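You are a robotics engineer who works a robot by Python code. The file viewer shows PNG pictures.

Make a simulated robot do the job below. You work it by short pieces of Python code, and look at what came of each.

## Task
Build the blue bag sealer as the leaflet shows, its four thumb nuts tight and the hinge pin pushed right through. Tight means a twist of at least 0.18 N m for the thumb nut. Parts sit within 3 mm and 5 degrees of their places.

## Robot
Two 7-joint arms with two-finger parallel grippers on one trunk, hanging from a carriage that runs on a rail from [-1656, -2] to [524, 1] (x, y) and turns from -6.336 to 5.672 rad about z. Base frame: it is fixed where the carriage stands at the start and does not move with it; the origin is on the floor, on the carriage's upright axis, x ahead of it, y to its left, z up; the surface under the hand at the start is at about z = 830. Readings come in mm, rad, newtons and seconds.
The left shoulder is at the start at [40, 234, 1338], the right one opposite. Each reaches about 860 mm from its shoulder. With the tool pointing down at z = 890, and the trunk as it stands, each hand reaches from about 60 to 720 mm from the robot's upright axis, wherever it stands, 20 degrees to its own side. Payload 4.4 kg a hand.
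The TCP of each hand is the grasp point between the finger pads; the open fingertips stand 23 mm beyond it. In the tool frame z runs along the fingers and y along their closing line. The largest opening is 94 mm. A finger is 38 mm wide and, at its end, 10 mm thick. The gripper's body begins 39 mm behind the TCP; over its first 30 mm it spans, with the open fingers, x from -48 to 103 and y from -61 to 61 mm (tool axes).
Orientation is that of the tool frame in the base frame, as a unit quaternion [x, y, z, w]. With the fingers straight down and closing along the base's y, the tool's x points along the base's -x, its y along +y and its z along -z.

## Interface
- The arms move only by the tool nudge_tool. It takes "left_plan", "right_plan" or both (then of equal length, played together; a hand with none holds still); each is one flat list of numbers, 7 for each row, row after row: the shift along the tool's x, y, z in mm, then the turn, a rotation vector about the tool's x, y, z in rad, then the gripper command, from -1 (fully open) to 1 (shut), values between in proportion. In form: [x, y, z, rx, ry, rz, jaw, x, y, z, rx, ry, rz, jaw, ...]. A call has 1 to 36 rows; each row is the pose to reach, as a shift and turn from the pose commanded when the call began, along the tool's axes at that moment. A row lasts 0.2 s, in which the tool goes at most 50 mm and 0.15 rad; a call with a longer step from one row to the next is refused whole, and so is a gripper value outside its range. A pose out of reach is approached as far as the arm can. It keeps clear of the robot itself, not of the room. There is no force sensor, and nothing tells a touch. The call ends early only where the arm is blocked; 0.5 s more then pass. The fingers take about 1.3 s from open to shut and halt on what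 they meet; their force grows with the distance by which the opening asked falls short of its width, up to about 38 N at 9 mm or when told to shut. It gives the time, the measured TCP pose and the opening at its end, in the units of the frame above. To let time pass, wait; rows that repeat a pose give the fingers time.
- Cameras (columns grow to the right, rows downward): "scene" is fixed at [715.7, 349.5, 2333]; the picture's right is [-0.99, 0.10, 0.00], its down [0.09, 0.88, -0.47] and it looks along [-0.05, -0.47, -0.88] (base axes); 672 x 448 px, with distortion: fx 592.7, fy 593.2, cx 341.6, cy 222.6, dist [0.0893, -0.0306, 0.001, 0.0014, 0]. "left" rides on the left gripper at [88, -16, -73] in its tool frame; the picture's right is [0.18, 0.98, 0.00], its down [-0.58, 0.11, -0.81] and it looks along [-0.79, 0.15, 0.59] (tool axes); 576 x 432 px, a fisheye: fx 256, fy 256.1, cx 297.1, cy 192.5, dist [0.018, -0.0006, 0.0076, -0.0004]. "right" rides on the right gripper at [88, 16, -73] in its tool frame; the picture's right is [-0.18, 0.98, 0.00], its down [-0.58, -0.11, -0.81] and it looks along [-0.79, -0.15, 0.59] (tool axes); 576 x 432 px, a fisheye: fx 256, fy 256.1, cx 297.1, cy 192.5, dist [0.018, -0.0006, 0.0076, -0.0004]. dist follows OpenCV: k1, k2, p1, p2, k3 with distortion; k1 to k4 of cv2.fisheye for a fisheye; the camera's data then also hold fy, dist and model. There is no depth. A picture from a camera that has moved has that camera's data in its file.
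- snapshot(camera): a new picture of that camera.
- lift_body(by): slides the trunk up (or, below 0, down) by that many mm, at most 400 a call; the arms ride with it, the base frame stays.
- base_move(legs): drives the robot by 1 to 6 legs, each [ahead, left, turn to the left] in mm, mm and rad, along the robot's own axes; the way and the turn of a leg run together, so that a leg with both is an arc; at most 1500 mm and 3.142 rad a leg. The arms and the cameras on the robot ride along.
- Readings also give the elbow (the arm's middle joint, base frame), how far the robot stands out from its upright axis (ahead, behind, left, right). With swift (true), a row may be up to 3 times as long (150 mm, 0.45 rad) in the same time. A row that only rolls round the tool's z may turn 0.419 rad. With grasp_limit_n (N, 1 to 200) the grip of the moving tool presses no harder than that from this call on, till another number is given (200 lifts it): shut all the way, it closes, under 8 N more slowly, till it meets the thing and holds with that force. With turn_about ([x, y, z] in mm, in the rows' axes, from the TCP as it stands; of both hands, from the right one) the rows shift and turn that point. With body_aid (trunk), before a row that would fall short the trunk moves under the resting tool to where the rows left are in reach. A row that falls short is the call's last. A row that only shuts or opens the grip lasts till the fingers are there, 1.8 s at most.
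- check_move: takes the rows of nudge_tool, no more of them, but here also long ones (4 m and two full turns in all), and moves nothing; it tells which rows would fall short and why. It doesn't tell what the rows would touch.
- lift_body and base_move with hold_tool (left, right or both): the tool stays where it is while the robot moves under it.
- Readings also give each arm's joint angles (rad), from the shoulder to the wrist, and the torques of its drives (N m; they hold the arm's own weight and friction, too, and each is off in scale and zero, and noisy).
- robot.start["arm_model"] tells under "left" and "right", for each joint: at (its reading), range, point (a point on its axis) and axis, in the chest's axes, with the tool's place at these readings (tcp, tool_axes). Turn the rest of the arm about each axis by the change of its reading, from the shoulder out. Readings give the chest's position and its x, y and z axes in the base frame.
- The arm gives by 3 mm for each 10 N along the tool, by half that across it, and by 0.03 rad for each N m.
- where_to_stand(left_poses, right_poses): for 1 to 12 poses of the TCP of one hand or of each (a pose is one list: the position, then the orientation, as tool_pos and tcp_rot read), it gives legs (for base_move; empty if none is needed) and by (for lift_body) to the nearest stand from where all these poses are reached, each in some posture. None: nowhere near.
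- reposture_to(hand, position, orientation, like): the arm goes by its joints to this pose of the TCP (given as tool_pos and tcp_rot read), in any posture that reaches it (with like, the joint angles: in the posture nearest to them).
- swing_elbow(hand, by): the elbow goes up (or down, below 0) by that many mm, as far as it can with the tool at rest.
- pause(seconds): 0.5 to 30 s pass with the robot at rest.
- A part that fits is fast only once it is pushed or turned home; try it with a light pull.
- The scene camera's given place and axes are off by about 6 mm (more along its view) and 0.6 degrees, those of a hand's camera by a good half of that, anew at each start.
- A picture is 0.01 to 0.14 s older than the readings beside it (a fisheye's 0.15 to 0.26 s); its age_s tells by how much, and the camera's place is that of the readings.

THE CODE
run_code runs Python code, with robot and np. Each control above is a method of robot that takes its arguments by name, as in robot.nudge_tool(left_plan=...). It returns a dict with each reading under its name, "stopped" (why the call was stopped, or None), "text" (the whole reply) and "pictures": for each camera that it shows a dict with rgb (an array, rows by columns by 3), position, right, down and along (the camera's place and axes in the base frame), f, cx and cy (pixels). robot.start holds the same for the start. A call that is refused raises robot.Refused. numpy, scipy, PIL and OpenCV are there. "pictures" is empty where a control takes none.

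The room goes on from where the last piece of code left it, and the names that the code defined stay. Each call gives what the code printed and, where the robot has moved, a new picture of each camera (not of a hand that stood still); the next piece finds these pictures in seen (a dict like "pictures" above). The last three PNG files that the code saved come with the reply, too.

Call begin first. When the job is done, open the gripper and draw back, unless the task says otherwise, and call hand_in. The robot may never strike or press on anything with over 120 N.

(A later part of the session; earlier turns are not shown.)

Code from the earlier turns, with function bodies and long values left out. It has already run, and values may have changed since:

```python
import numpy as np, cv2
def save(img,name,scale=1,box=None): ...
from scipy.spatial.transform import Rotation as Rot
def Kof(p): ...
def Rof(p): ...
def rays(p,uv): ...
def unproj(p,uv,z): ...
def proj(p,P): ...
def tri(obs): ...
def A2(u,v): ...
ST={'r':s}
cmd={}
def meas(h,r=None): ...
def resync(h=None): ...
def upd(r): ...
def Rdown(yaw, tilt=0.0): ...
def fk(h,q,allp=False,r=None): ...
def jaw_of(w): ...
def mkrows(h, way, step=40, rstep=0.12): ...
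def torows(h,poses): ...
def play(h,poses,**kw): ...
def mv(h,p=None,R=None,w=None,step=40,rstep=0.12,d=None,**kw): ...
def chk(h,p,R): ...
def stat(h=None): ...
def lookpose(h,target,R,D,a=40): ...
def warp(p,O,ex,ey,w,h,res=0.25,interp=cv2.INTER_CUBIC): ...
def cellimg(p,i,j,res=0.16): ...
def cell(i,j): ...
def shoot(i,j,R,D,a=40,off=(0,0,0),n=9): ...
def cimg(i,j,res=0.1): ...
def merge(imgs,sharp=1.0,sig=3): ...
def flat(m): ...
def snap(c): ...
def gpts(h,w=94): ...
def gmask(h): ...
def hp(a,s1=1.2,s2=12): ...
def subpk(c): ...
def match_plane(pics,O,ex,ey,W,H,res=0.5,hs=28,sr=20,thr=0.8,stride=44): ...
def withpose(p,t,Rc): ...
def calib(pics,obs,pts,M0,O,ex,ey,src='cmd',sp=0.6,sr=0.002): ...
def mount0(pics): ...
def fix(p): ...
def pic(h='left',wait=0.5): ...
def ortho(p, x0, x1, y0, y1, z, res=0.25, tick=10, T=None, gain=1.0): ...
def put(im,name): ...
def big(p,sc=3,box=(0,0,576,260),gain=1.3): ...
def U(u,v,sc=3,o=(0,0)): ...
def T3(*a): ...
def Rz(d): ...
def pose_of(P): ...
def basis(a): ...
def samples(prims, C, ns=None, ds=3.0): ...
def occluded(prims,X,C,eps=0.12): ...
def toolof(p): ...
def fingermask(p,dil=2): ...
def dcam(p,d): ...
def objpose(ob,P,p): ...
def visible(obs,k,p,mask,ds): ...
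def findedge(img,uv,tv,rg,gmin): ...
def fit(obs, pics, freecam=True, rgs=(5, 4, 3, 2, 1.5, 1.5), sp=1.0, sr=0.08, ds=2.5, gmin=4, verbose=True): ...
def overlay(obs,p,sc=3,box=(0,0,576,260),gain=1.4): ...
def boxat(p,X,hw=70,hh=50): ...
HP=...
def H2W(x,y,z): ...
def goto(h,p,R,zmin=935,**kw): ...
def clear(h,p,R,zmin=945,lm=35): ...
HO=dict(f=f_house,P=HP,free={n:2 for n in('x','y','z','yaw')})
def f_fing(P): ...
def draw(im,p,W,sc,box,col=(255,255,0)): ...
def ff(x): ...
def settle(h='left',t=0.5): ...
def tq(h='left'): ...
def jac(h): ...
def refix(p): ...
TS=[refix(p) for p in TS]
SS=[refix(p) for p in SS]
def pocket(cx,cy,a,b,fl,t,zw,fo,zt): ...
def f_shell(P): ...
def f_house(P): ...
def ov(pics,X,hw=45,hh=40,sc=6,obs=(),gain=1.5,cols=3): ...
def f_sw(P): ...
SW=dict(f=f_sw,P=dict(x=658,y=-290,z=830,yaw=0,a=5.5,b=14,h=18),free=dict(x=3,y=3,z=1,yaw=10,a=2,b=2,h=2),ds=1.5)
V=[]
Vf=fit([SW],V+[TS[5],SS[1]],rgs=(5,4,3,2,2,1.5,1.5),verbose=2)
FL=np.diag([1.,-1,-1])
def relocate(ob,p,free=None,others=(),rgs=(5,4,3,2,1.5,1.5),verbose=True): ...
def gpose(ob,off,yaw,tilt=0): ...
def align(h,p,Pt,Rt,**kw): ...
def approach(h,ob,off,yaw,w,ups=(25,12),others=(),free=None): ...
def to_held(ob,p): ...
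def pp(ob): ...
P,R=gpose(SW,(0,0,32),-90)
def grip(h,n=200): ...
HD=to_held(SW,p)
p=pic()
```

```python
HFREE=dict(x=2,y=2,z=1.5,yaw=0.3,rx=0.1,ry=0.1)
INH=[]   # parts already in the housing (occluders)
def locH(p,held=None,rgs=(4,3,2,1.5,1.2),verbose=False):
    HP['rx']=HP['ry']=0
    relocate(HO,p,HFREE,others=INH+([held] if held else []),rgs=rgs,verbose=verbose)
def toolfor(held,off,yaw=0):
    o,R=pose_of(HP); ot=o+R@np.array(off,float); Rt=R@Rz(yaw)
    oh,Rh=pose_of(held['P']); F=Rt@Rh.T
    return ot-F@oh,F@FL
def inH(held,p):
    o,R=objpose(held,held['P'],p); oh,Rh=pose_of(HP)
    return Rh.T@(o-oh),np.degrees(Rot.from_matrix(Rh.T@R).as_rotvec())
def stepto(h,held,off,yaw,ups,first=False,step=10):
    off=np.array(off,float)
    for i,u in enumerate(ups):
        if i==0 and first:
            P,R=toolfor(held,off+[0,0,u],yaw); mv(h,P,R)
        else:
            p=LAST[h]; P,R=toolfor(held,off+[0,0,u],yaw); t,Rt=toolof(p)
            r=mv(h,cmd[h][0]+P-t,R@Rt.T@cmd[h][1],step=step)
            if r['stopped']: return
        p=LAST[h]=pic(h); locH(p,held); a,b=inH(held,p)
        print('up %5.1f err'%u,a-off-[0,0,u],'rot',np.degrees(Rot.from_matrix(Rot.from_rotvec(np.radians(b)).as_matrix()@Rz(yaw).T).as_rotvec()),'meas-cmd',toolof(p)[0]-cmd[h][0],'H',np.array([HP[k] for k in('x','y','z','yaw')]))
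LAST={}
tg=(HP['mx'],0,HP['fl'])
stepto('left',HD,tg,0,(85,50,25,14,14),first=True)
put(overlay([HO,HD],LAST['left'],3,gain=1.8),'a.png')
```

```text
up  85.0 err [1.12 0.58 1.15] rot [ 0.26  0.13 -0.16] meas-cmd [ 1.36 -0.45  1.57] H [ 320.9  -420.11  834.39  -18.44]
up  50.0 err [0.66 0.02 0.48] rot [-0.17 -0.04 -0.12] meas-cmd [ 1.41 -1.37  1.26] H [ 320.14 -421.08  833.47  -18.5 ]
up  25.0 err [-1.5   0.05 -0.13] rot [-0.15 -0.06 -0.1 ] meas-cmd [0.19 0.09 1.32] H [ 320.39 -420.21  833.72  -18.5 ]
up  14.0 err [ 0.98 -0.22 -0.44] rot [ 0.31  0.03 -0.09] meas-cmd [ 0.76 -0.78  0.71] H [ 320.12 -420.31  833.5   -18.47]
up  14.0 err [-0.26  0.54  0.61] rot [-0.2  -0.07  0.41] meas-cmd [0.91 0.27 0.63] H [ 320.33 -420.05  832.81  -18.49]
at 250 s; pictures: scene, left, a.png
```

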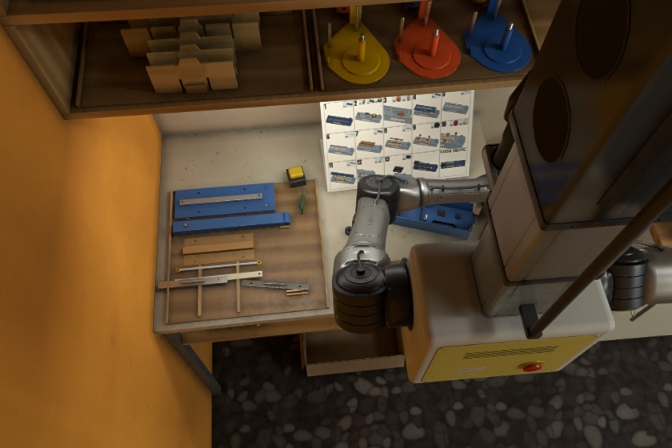

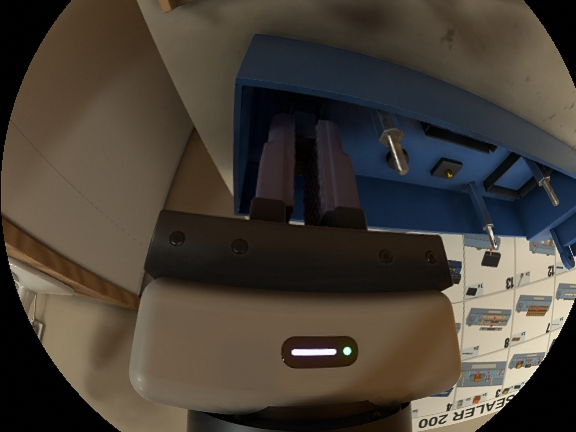

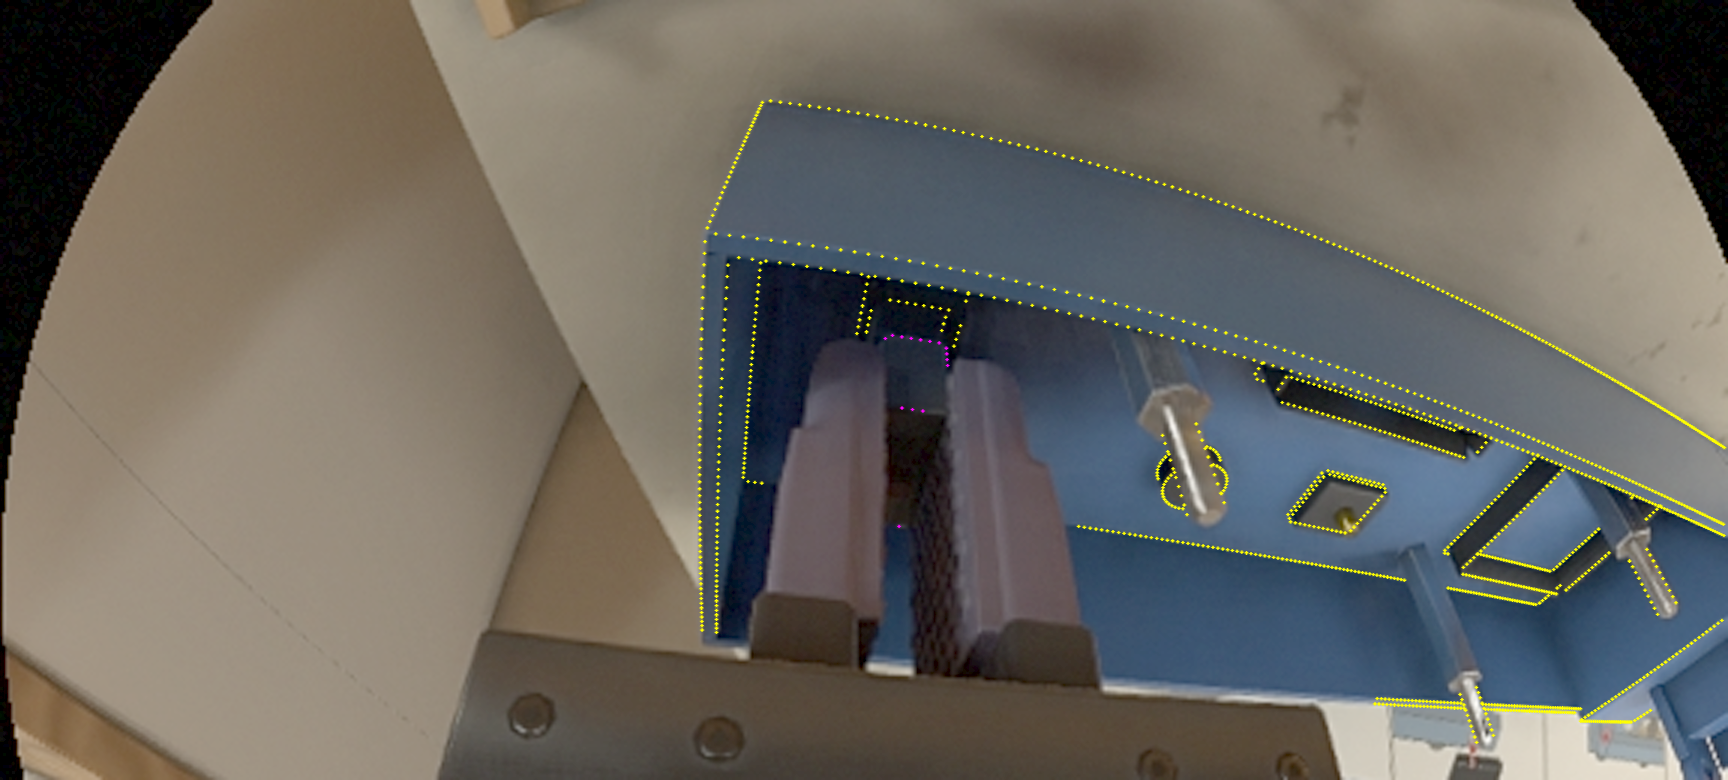

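```python
def where(held,h='left',wait=0.5):
    p=LAST[h]=pic(h,wait); locH(p,held); return inH(held,p)
for d in [(0,0,0)]*3+[(0,0,.5),(0,0,.5),(0,0,-.5),(0,0,-.5),(0.5,0,0),(-.5,0,0),(0,0,3),(0,0,-3),(0,0,3),(0,0,-3)]:
    mv('left',d=d); a,b=where(HD); print(d,a-tg,b,np.round(ST['r']['left_elbow']))
```

```text
(0, 0, 0) [-0.18  0.54 14.55] [-0.18 -0.06  0.4 ] [ 546. -353. 1104.]
(0, 0, 0) [-0.22  0.54 14.54] [-0.19 -0.07  0.4 ] [ 546. -353. 1104.]
(0, 0, 0) [-0.22  0.55 14.56] [-0.19 -0.06  0.4 ] [ 546. -353. 1104.]
(0, 0, 0.5) [-0.22  0.54 14.53] [-0.19 -0.07  0.4 ] [ 546. -353. 1104.]
(0, 0, 0.5) [-0.22  0.56 15.51] [-0.18 -0.08  0.41] [ 546. -354. 1104.]
(0, 0, -0.5) [-0.17  0.51 14.5 ] [-0.19 -0.06  0.4 ] [ 546. -354. 1105.]
(0, 0, -0.5) [-0.2   0.55 14.5 ] [-0.2  -0.06  0.4 ] [ 546. -354. 1105.]
(0.5, 0, 0) [-0.13  0.97 14.56] [-0.2  -0.07  0.4 ] [ 547. -354. 1106.]
(-0.5, 0, 0) [-0.06  1.01 14.65] [-0.21 -0.06  0.4 ] [ 547. -354. 1106.]
(0, 0, 3) [ 0.11  0.98 17.48] [-0.18 -0.1   0.41] [ 549. -354. 1105.]
(0, 0, -3) [-0.08  1.04 14.52] [-0.19 -0.07  0.39] [ 547. -354. 1106.]
(0, 0, 3) [ 0.09  1.11 16.8 ] [-0.2  -0.07  0.4 ] [ 547. -354. 1104.]
(0, 0, -3) [ 0.04  0.97 14.32] [-0.2  -0.08  0.41] [ 551. -352. 1102.]
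at 262 s; pictures: scene
```

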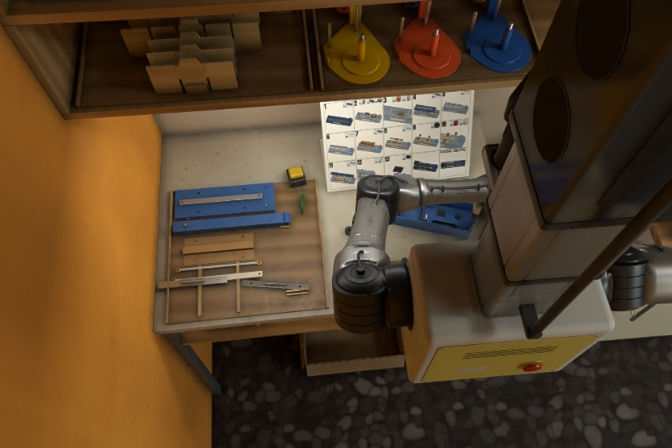

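```python
def report(held,off,yaw,h='left',wait=0.5,tag=''):
    a,b=where(held,h,wait); e=a-np.array(off,float)
    rr=np.degrees(Rot.from_matrix(Rot.from_rotvec(np.radians(b)).as_matrix()@Rz(yaw).T).as_rotvec())
    print(tag,'pos',e,'rot',rr,'m-c',toolof(LAST[h])[0]-cmd[h][0],'H',np.array([HP[k] for k in('x','y','z','yaw')]),'w',ST['r'][h+'_width']); return e,rr
def hmove(h,d,**kw): return mv(h,d=Rz(HP['yaw'])@np.array(d,float),**kw)
def center(held,off,yaw,h='left',tol=0.35,n=5,rtol=None,up=None):
    for i in range(n):
        e,rr=report(held,off,yaw,h,tag='c')
        if rtol is not None and np.abs(rr).max()>rtol:
            o,_=objpose(held,held['P'],LAST[h]); t,_=toolof(LAST[h])
            dR=Rot.from_rotvec(-np.radians(Rz(HP['yaw'])@rr)*0.8).as_matrix()
            mv(h,cmd[h][0]+(o+dR@(t-o)-t)-Rz(HP['yaw'])@np.array([e[0],e[1],0]),dR@cmd[h][1]); continue
        if np.hypot(e[0],e[1])<tol: return e
        hmove(h,[-e[0]*0.9,-e[1]*0.9,0])
    return report(held,off,yaw,h,tag='c')[0]
def down(held,off,yaw,steps,h='left',step=4):
    for dz in steps:
        r=mv(h,d=[0,0,-dz],step=step)
        e,rr=report(held,off,yaw,h,tag='d%.1f'%dz)
        if r['stopped']: break
    return e
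e=center(HD,tg,0)
e=down(HD,tg,0,[6,3,3,2,2])
print(tq())
put(overlay([HO,HD],LAST['left'],5,(200,50,450,220),gain=2.2),'a.png')
```

```text
c pos [ 0.09  0.98 14.36] rot [-0.21 -0.08  0.41] m-c [1.51 0.44 2.26] H [ 320.48 -420.15  834.73  -18.45] w 10.0
c pos [ 0.3   0.04 14.37] rot [-0.18 -0.06  0.39] m-c [ 1.94 -0.46  1.03] H [ 320.64 -420.93  833.49  -18.47] w 10.0
d6.0 pos [ 0.21 -0.16  8.37] rot [-0.16 -0.06  0.39] m-c [0.96 0.26 0.82] H [ 319.76 -420.11  833.2   -18.51] w 10.0
d3.0 pos [ 0.3  -0.12  5.05] rot [-0.07 -0.07  0.36] m-c [ 1.45 -0.61  1.28] H [ 320.19 -420.9   833.99  -18.5 ] w 10.0
d3.0 pos [-0.92 -0.11  2.41] rot [-0.14 -0.14  0.39] m-c [0.29 0.02 0.93] H [ 320.23 -420.63  833.26  -18.48] w 10.0
d2.0 pos [-0.77 -0.03  1.15] rot [-0.12 -0.07  0.36] m-c [0.19 0.91 2.15] H [ 319.88 -419.79  833.66  -18.48] w 10.0
d2.0 pos [-0.75 -0.02  1.14] rot [-0.1   0.07  0.34] m-c [0.3  0.87 4.05] H [ 319.91 -419.8   833.57  -18.47] w 10.0
[17.85 -5.05  5.84  3.96 -0.24 -0.14 -0.04]
at 269 s; pictures: scene, left, a.png
```

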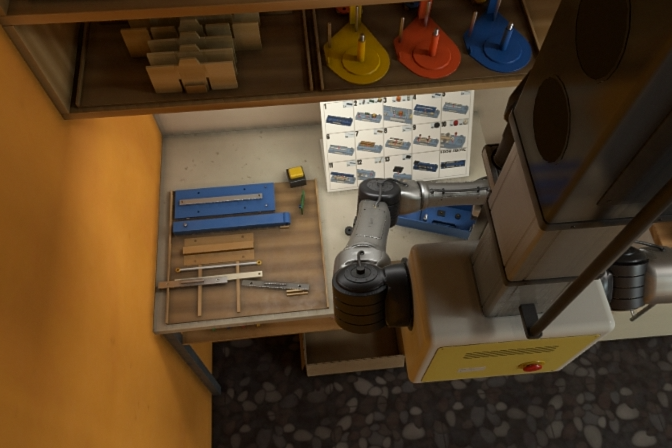

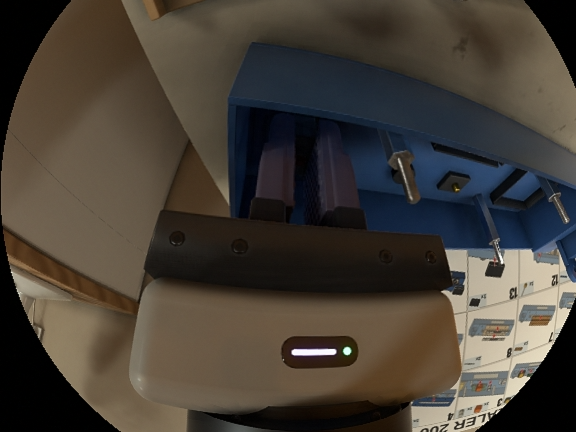

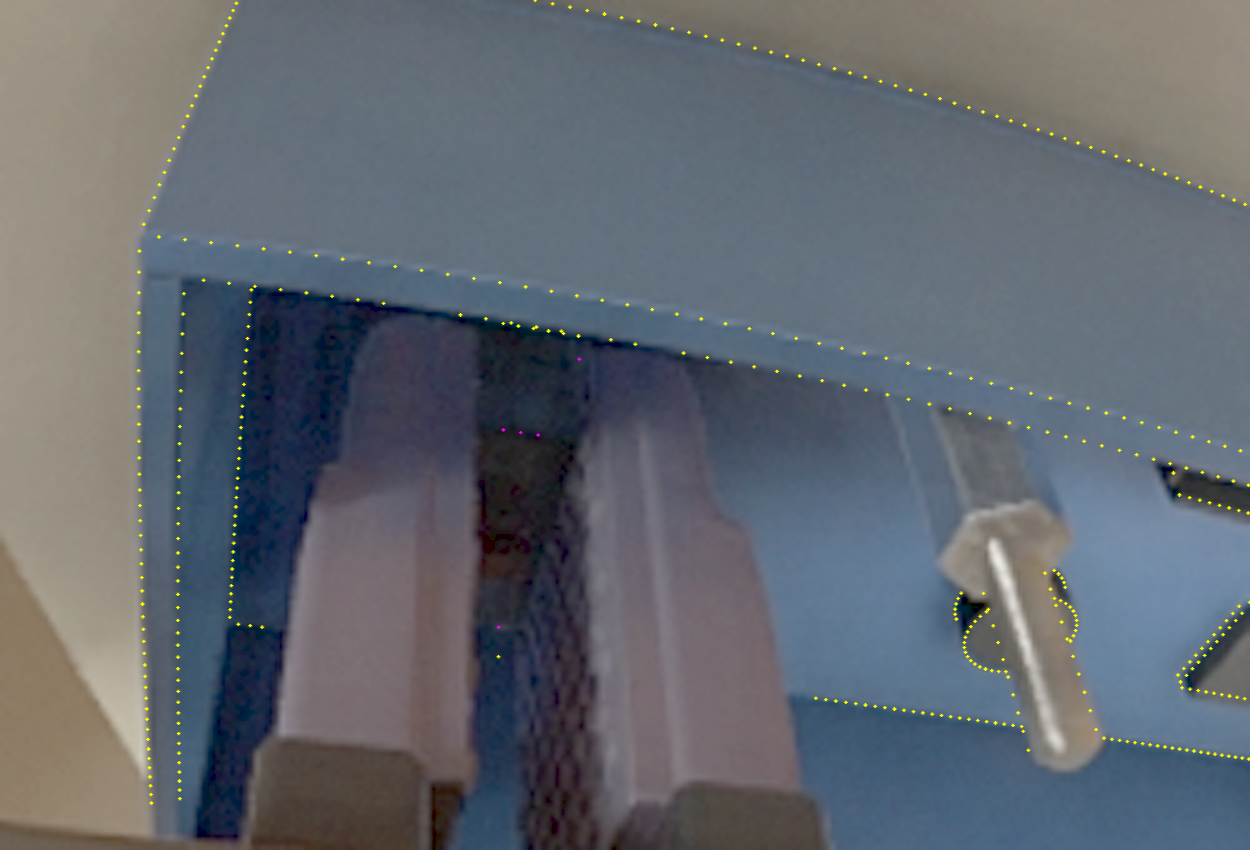

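```python
e=down(HD,tg,0,[1.5,1.5])
print(tq())
e=down(HD,tg,0,[-3,-2,-1.5,-1.5])
print(tq())
put(overlay([HO,HD],LAST['left'],5,(200,50,450,220),gain=2.2),'a.png')
```

```text
d1.5 pos [-0.75 -0.07  0.95] rot [ 0.11 -0.04  0.34] m-c [0.54 0.43 5.34] H [ 320.28 -420.06  833.6   -18.49] w 10.0
d1.5 pos [-0.84 -0.11  0.85] rot [0.11 0.02 0.32] m-c [0.55 0.46 6.78] H [ 320.37 -420.02  833.65  -18.49] w 10.0
[15.22 -3.35  3.74  1.84 -0.79  0.47  0.04]
d-3.0 pos [-0.85 -0.1   0.97] rot [0.14 0.05 0.31] m-c [0.54 0.38 3.85] H [ 320.37 -420.08  833.64  -18.47] w 10.0
d-2.0 pos [-0.79 -0.1   1.01] rot [0.04 0.05 0.35] m-c [0.61 0.6  1.56] H [ 320.31 -419.98  833.26  -18.51] w 10.0
d-1.5 pos [-0.58 -0.13  1.67] rot [-0.03 -0.07  0.36] m-c [1.09 0.09 0.62] H [ 320.65 -420.45  833.14  -18.51] w 10.0
d-1.5 pos [-0.43 -0.13  3.48] rot [-0.03 -0.07  0.36] m-c [0.21 0.26 0.87] H [ 319.67 -420.07  833.06  -18.43] w 10.0
[21.05 -5.67  8.66  3.36 -0.69  0.3  -0.08]
at 275 s; pictures: scene, a.png
```

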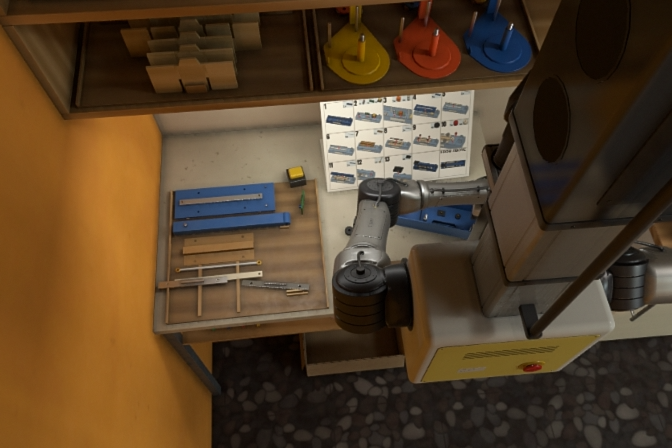

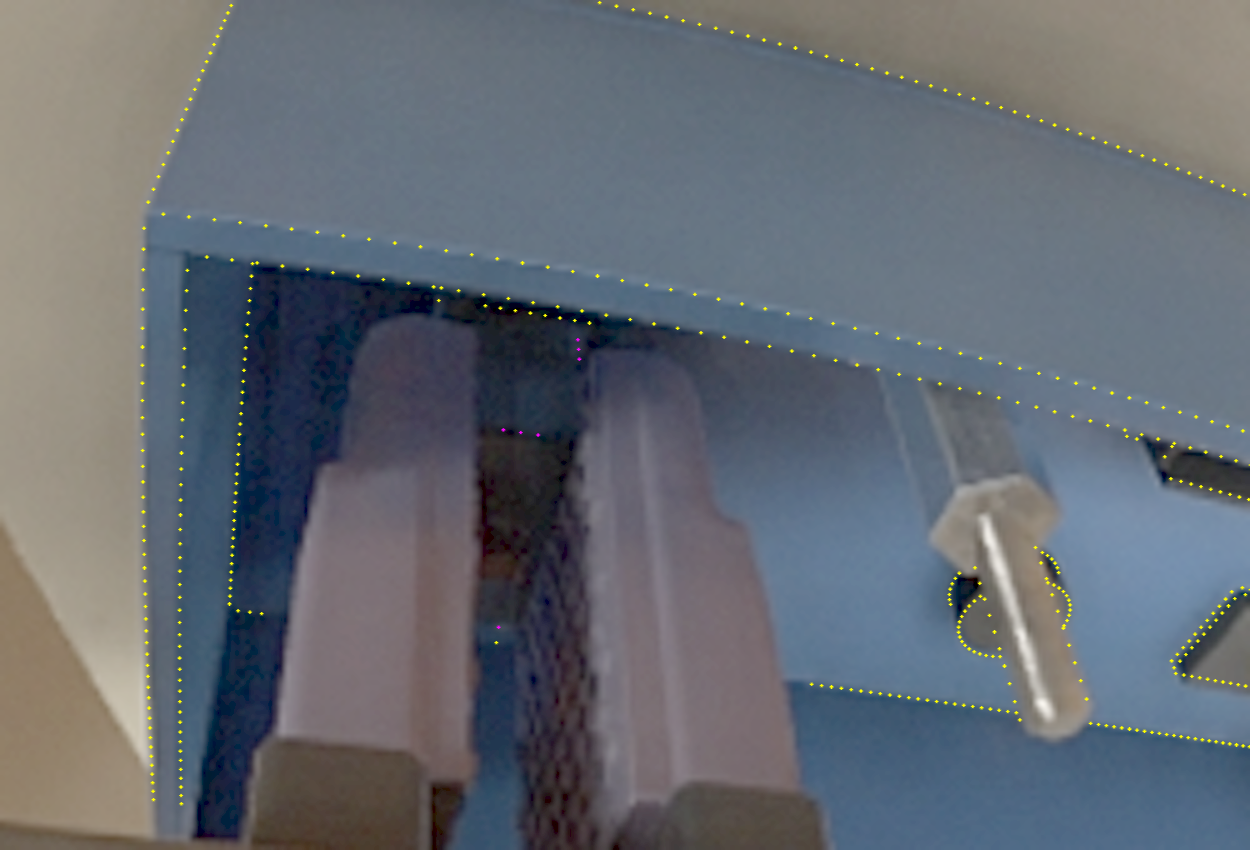

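```python
hmove('left',[0.3,0,-2.7],step=3); report(HD,tg,0)
mv('left',w=18); upd(robot.pause(seconds=0.5))
mv('left',d=[0,0,25],step=8); mv('left',d=[0,0,55])
mv('left',w=70)
Rk=Rdown(-108,18); goto('left',lookpose('left',H2W(-85,0,10),Rk,215,30),Rk,905)
p=pic(); locH(p)
SWH=dict(f=f_sw,P={**SW['P'],'x':HP['mx'],'y':0,'z':HP['fl'],'yaw':0},on=HO,ds=1.5)
relocate(SWH,p,dict(x=1.5,y=1.5,z=0.3,yaw=3),others=[HO],rgs=(3,2,1.5,1.5))
put(overlay([HO,SWH],p,5,(180,20,480,190),gain=2.0),'a.png')
```

```text
pos [-0.26 -0.12  1.63] rot [-0.06 -0.06  0.35] m-c [0.15 0.21 1.83] H [ 319.73 -420.21  833.21  -18.45] w 10.0
fit n=61 med=0.19 x=-97.52(0.09) y=-0.93(0.16) z=3.91(0.30) yaw=-0.10(0.50)
at 282 s; pictures: scene, left, a.png
```

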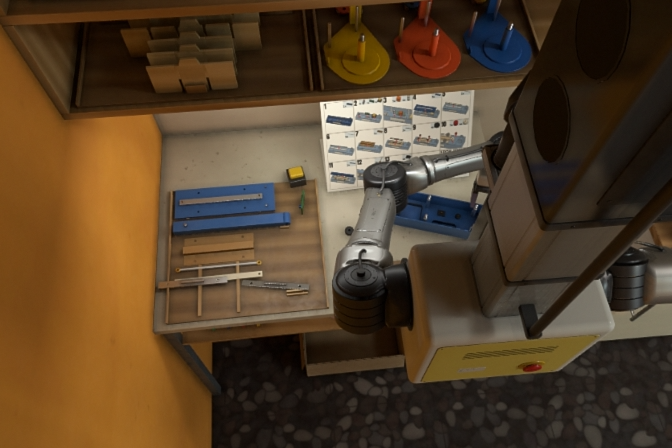

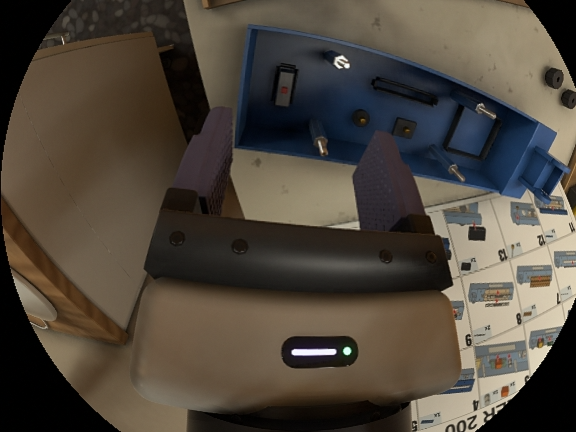

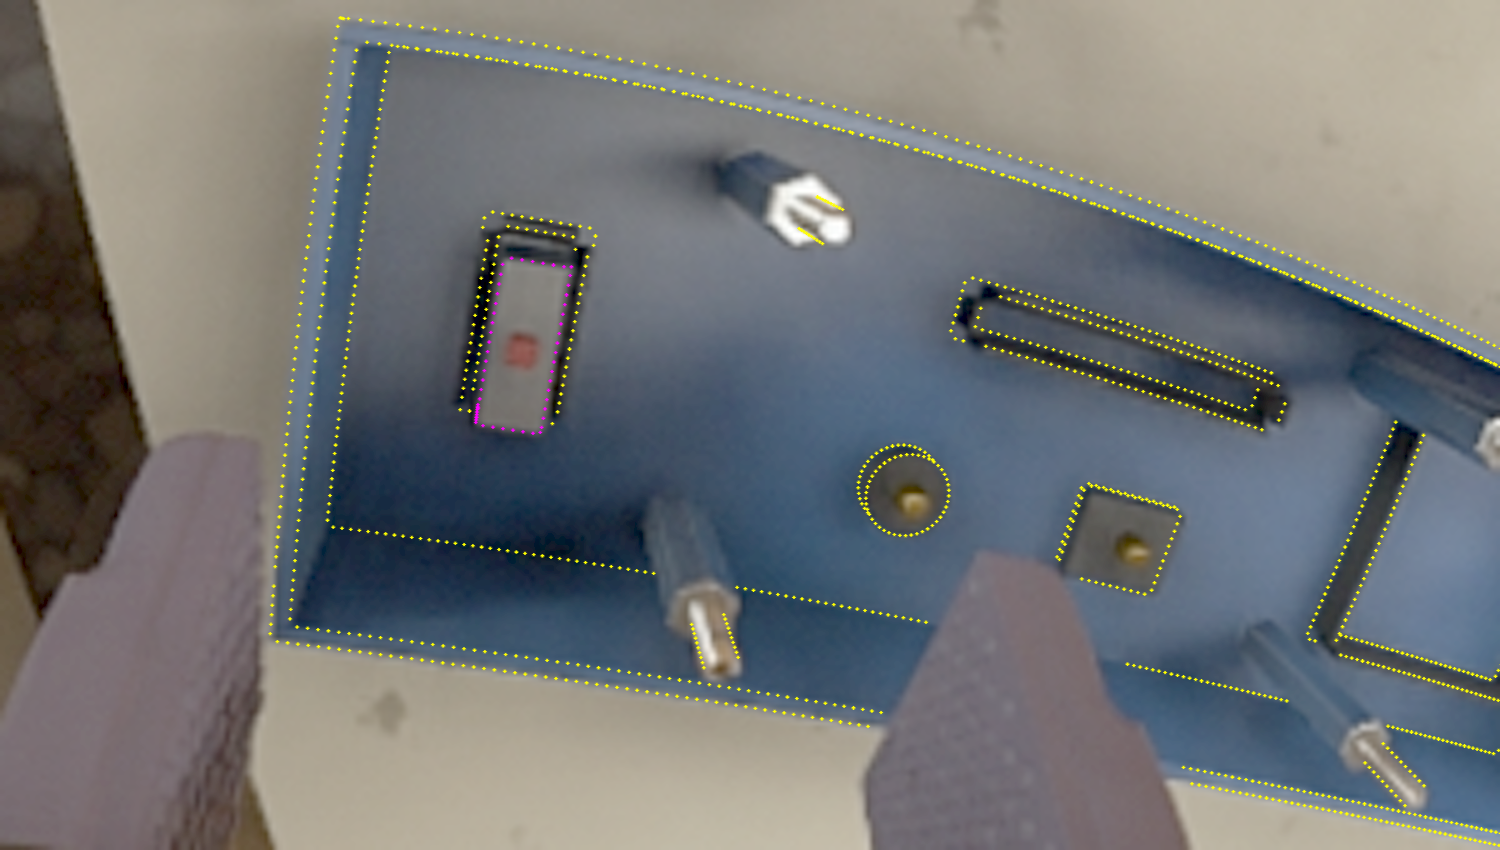

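```python
INH.append(SWH)
mv('left',d=[0,0,30]); mv('left',[600,-430,990],Rdown(-90),w=94)
V=[]
for tg_,yaw,tl,D in (((738,-520,845),-50,0,200),((738,-520,845),-90,10,190),((738,-520,845),-135,0,195),((745,-590,850),-120,5,200),((745,-590,850),-80,15,195)):
    Rk=Rdown(yaw,tl); p=lookpose('left',tg_,Rk,D,35)
    if goto('left',p,Rk,890): V.append(pic())
print(T3((TS[0],(893,74)),(TS[3],(207,927-780))),T3((TS[0],(815,308)),(TS[1],(418,956-780)),(TS[3],(97,1073-780))))
print(T3((TS[0],(935,434)),(TS[1],(509,1098-780)),(TS[2],(272,64))),T3((TS[0],(771,434)),(TS[1],(382,1064-780))))
put(ov(V[:3],(738,-515,845),55,50,5),'a.png'); put(ov(V[1:],(745,-598,850),55,50,5,cols=2),'b.png')
```

```text
path not clear [ 741.25 -591.83  939.48]
(array([ 728.66, -480.93,  836.44]), np.float64(0.7)) (array([ 718.84, -539.5 ,  871.66]), np.float64(1.1))
(array([ 756.06, -572.38,  864.25]), np.float64(1.0)) (array([ 710.65, -581.27,  860.99]), np.float64(0.2))
at 293 s; pictures: scene, left, a.png, b.png
```

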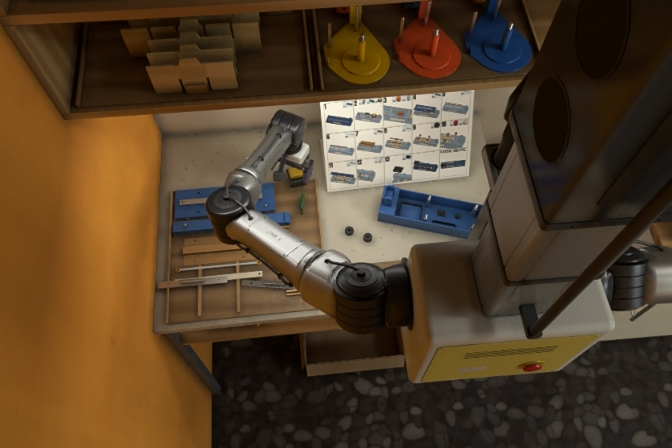

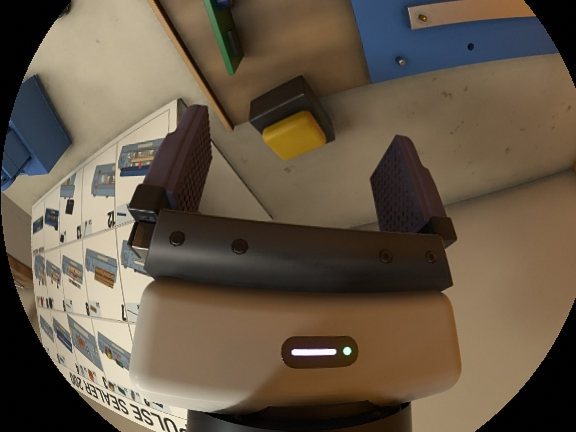

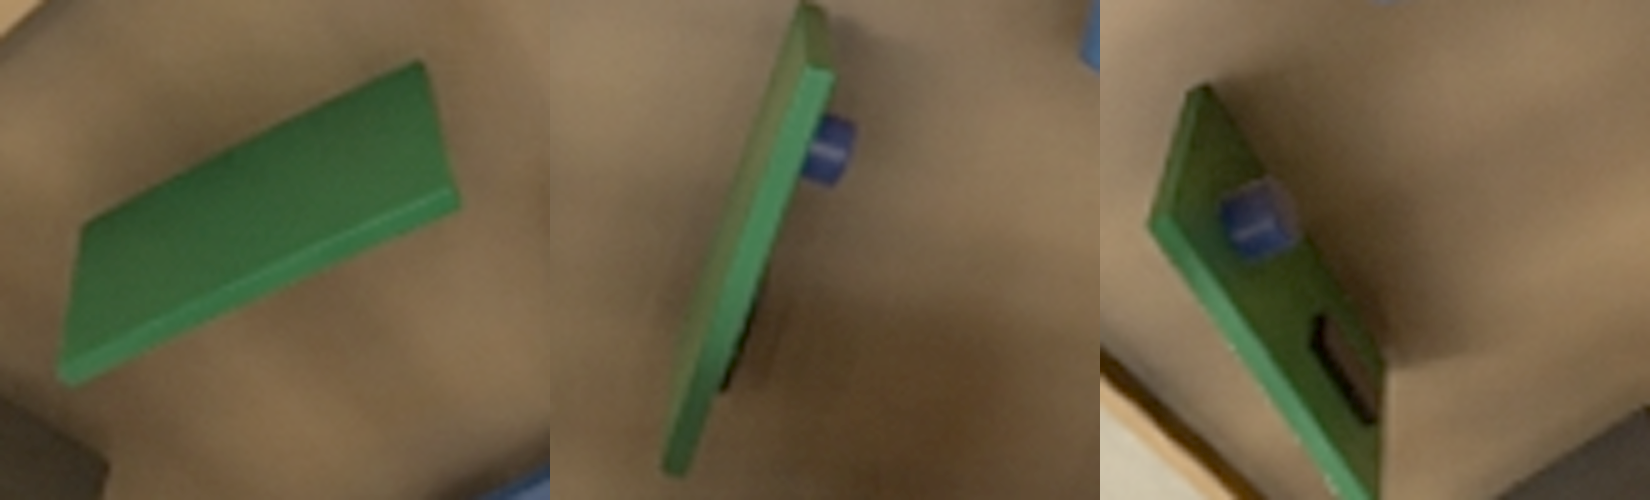

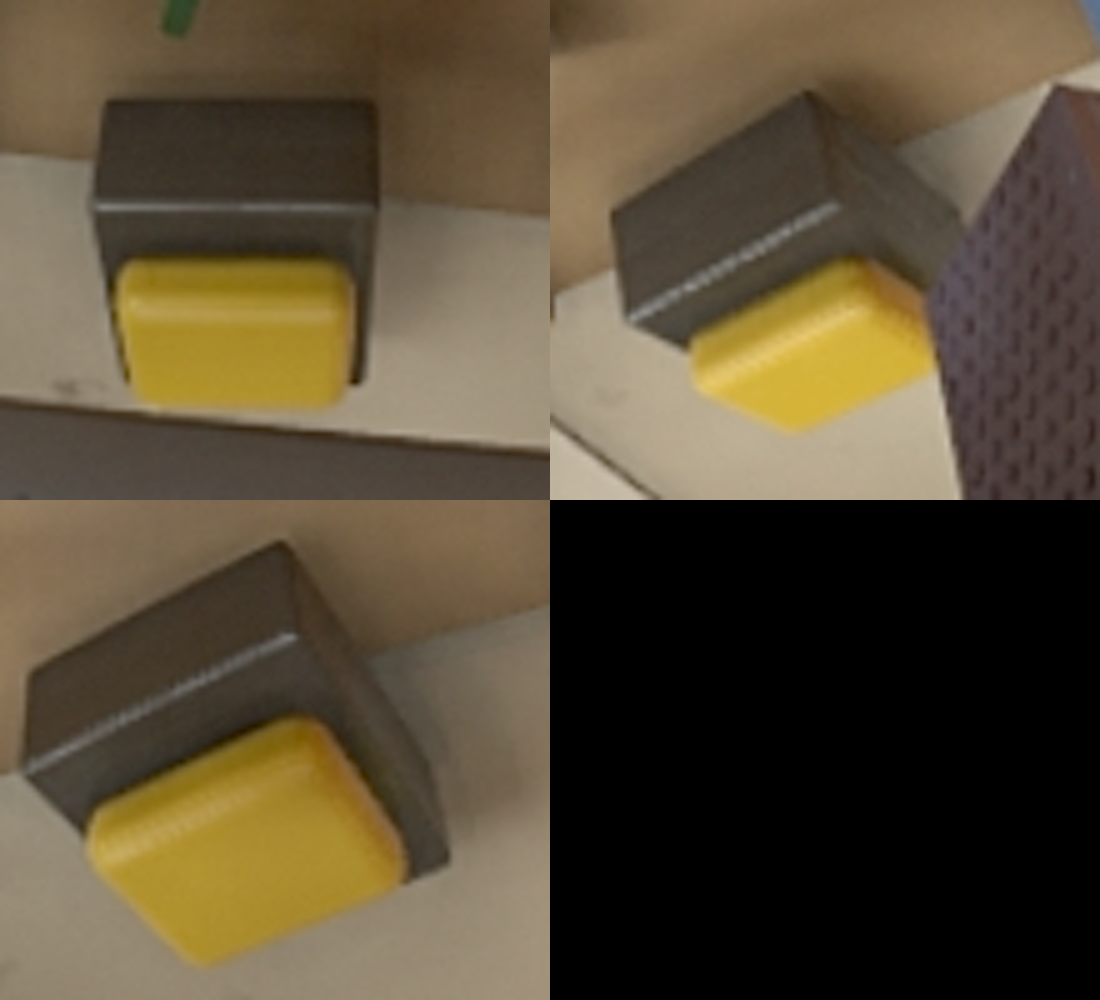

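```python
def f_pcb(P): return [('box',-P['a'],P['a'],-P['b'],P['b'],0,P['h']),('cyl',(P['cx'],-P['b']-P['cl'],P['cz']),'y',P['cr'],P['cl'],'bv'),('box',-23,-4,-P['b']-2,-P['b'],12,21,'')]
PC=dict(f=f_pcb,P=dict(x=725,y=-510,z=831,yaw=81,rx=0,ry=0,a=30,b=2,h=34,cx=16,cz=18,cr=5,cl=7),free=dict(x=3,y=3,z=2,yaw=5),ds=2)
def f_tr(P): return [('box',-P['a'],P['a'],-P['b'],P['b'],0,P['h']),('box',-P['ca'],P['ca'],-P['cb'],P['cb'],P['h'],P['h']+11,'')]
TR=dict(f=f_tr,P=dict(x=738,y=-604,z=830,yaw=101,rx=0,ry=0,a=28,b=24,h=31,ca=17,cb=20),free=dict(x=3,y=3,z=2,yaw=5),ds=2)
Vp=V[:3]+[TS[0],TS[1],TS[3]]
fit([PC],Vp,rgs=(8,6,4,3),freecam=False); PC['free'].update(a=2,b=1,h=4,cx=4,cz=4,cr=1,cl=2,rx=1)
Vf=fit([PC],Vp,rgs=(5,4,3,2,2,1.5,1.5))
put(ov(Vf,(725,-510,850),55,50,5,[PC]),'a.png')
Vt=V[1:]+TS[:3]
fit([TR],Vt,rgs=(8,6,4,3),freecam=False); TR['free'].update(a=2,b=2,h=4,rx=2,ry=2)
Vf=fit([TR],Vt,rgs=(5,4,3,2,2,1.5,1.5))
put(ov(Vf,(738,-602,850),55,50,5,[TR]),'b.png')
```

```text
fit n=927 med=0.48 x=724.59(0.02) y=-509.90(0.04) z=837.38(0.07) yaw=81.07(0.06)
fit n=917 med=0.17 x=724.97(0.45) y=-509.60(0.55) z=835.92(0.97) yaw=80.78(0.08) a=29.73(0.16) b=1.78(0.03) h=37.30(0.25) cx=15.74(0.16) cz=21.86(0.30) cr=4.78(0.09) cl=6.99(0.09) rx=0.05(0.10)
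fit n=737 med=0.80 x=738.23(0.06) y=-602.79(0.10) z=833.30(0.16) yaw=100.21(0.12)
fit n=711 med=0.18 x=737.89(0.49) y=-599.46(0.89) z=833.64(1.19) yaw=100.15(0.12) a=27.38(0.21) b=23.62(0.15) h=24.60(0.22) rx=-1.79(0.21) ry=-8.63(0.30)
at 293 s; pictures: a.png, b.png
```

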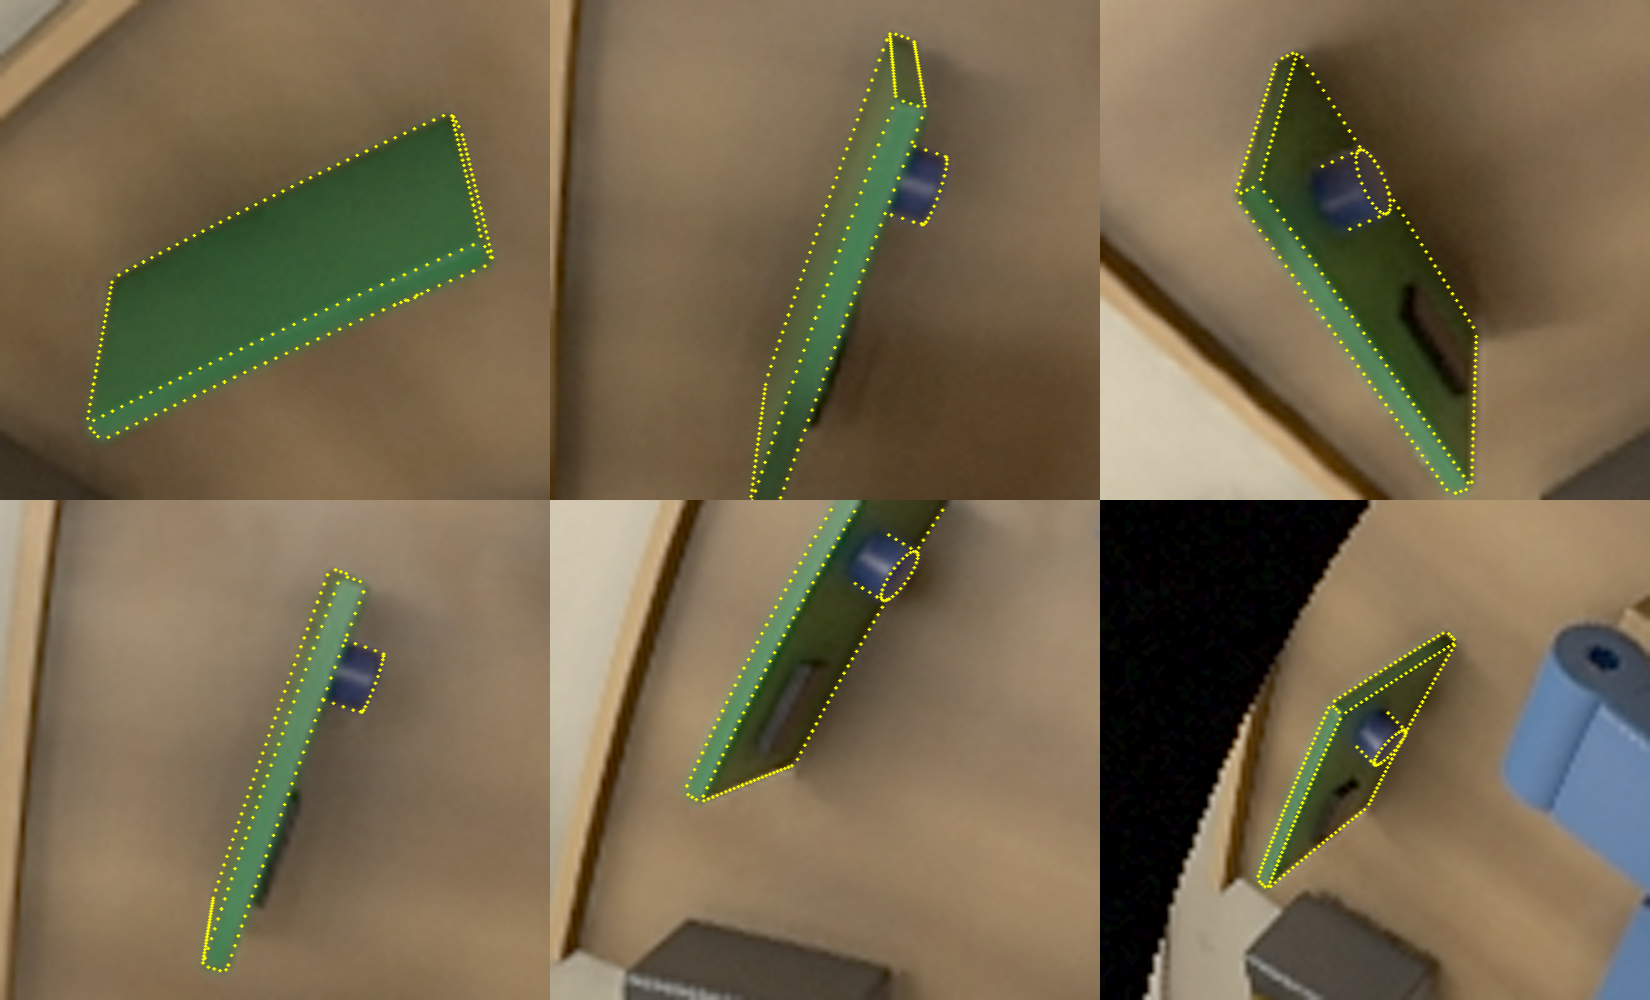

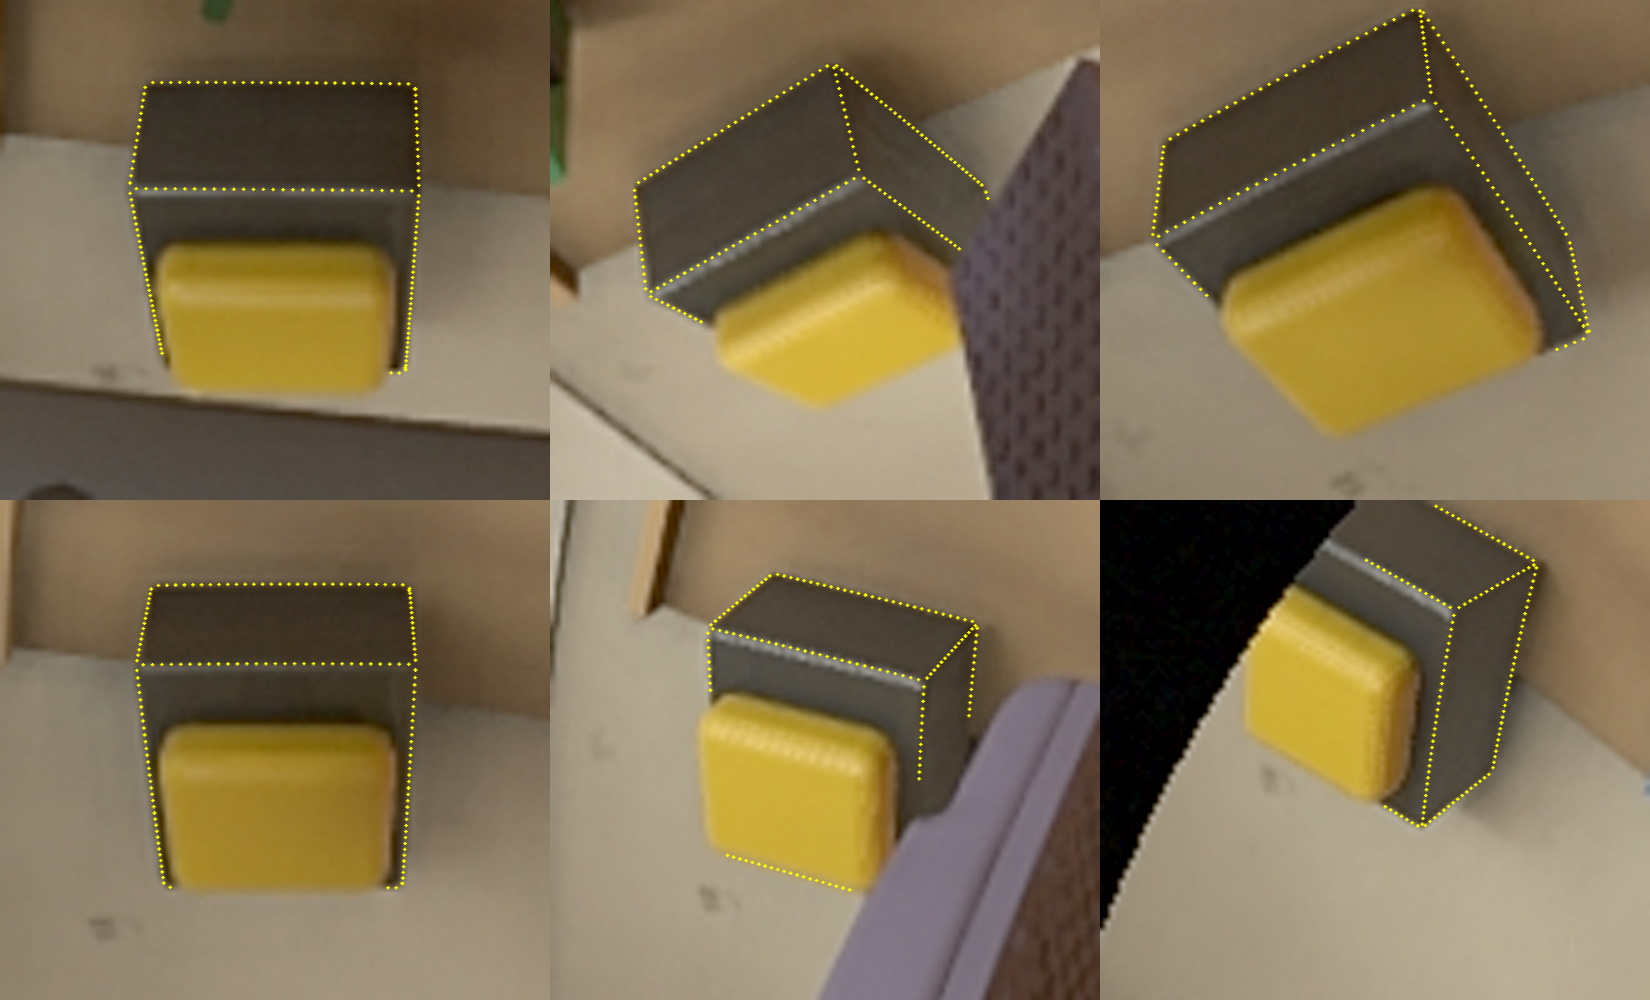

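```python
def gpose(ob,off,yaw,tilt=0):
    o,R=pose_of(ob['P'])
    return o+R@np.array(off,float),(R@Rdown(yaw,tilt) if ob.get('tilted') else Rdown(ob['P']['yaw']+yaw,tilt))
def gstep(h,ob,off,yaw,up,others=(),free=None,rot=False,step=8,gain=1.0):
    # move using the last picture, then look again
    p=LAST[h]; P,R=gpose(ob,off,yaw); t,Rt=toolof(p); d=P-R[:,2]*up-t
    r=mv(h,cmd[h][0]+d*gain,(R@Rt.T@cmd[h][1]) if rot else None,step=step)
    return glook(h,ob,off,yaw,others,free)
def glook(h,ob,off,yaw,others=(),free=None,rgs=(4,3,2,1.5,1.5)):
    p=LAST[h]=pic(h); relocate(ob,p,free,others,rgs=rgs,verbose=False); P,R=gpose(ob,off,yaw); t,Rt=toolof(p)
    e=FL@R.T@(t-P); print('tool err (x,y,up)',e,'rot',np.degrees(Rot.from_matrix(Rt@R.T).as_rotvec()),'obj',list(pp(ob).values()),'m-c',t-cmd[h][0]); return e
PC['P']['rx']=0; PC['P']['z']=835.7
mv('left',d=[10,60,20]); G=((0,0,52),180); P,R=gpose(PC,*G)
goto('left',P+[0,0,40],R,890); mv('left',w=22)
glook('left',PC,*G); gstep('left',PC,*G,14,rot=True); gstep('left',PC,*G,13); e=gstep('left',PC,*G,0,step=5)
put(overlay([PC],LAST['left'],5,(180,30,420,220)),'a.png')
```

```text
tool err (x,y,up) [-2.3  -1.49 39.16] rot [0.22 0.07 0.04] obj [724.73, -509.46, 836.64, 80.72, 0.0, 0.0] m-c [ 0.86 -2.37  0.1 ]
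tool err (x,y,up) [ 0.11  1.14 13.25] rot [0.3  0.03 0.07] obj [724.74, -508.21, 836.24, 80.68, 0.0, 0.0] m-c [-0.24 -0.83 -1.05]
tool err (x,y,up) [ 0.29  0.06 13.2 ] rot [0.27 0.04 0.12] obj [725.0, -509.35, 836.07, 80.71, 0.0, 0.0] m-c [-0.   -1.67 -1.02]
tool err (x,y,up) [ 0.43 -0.47  0.93] rot [0.3  0.02 0.13] obj [724.28, -509.87, 835.81, 80.64, 0.0, 0.0] m-c [-0.18 -1.84 -0.35]
at 303 s; pictures: scene, left, a.png
```

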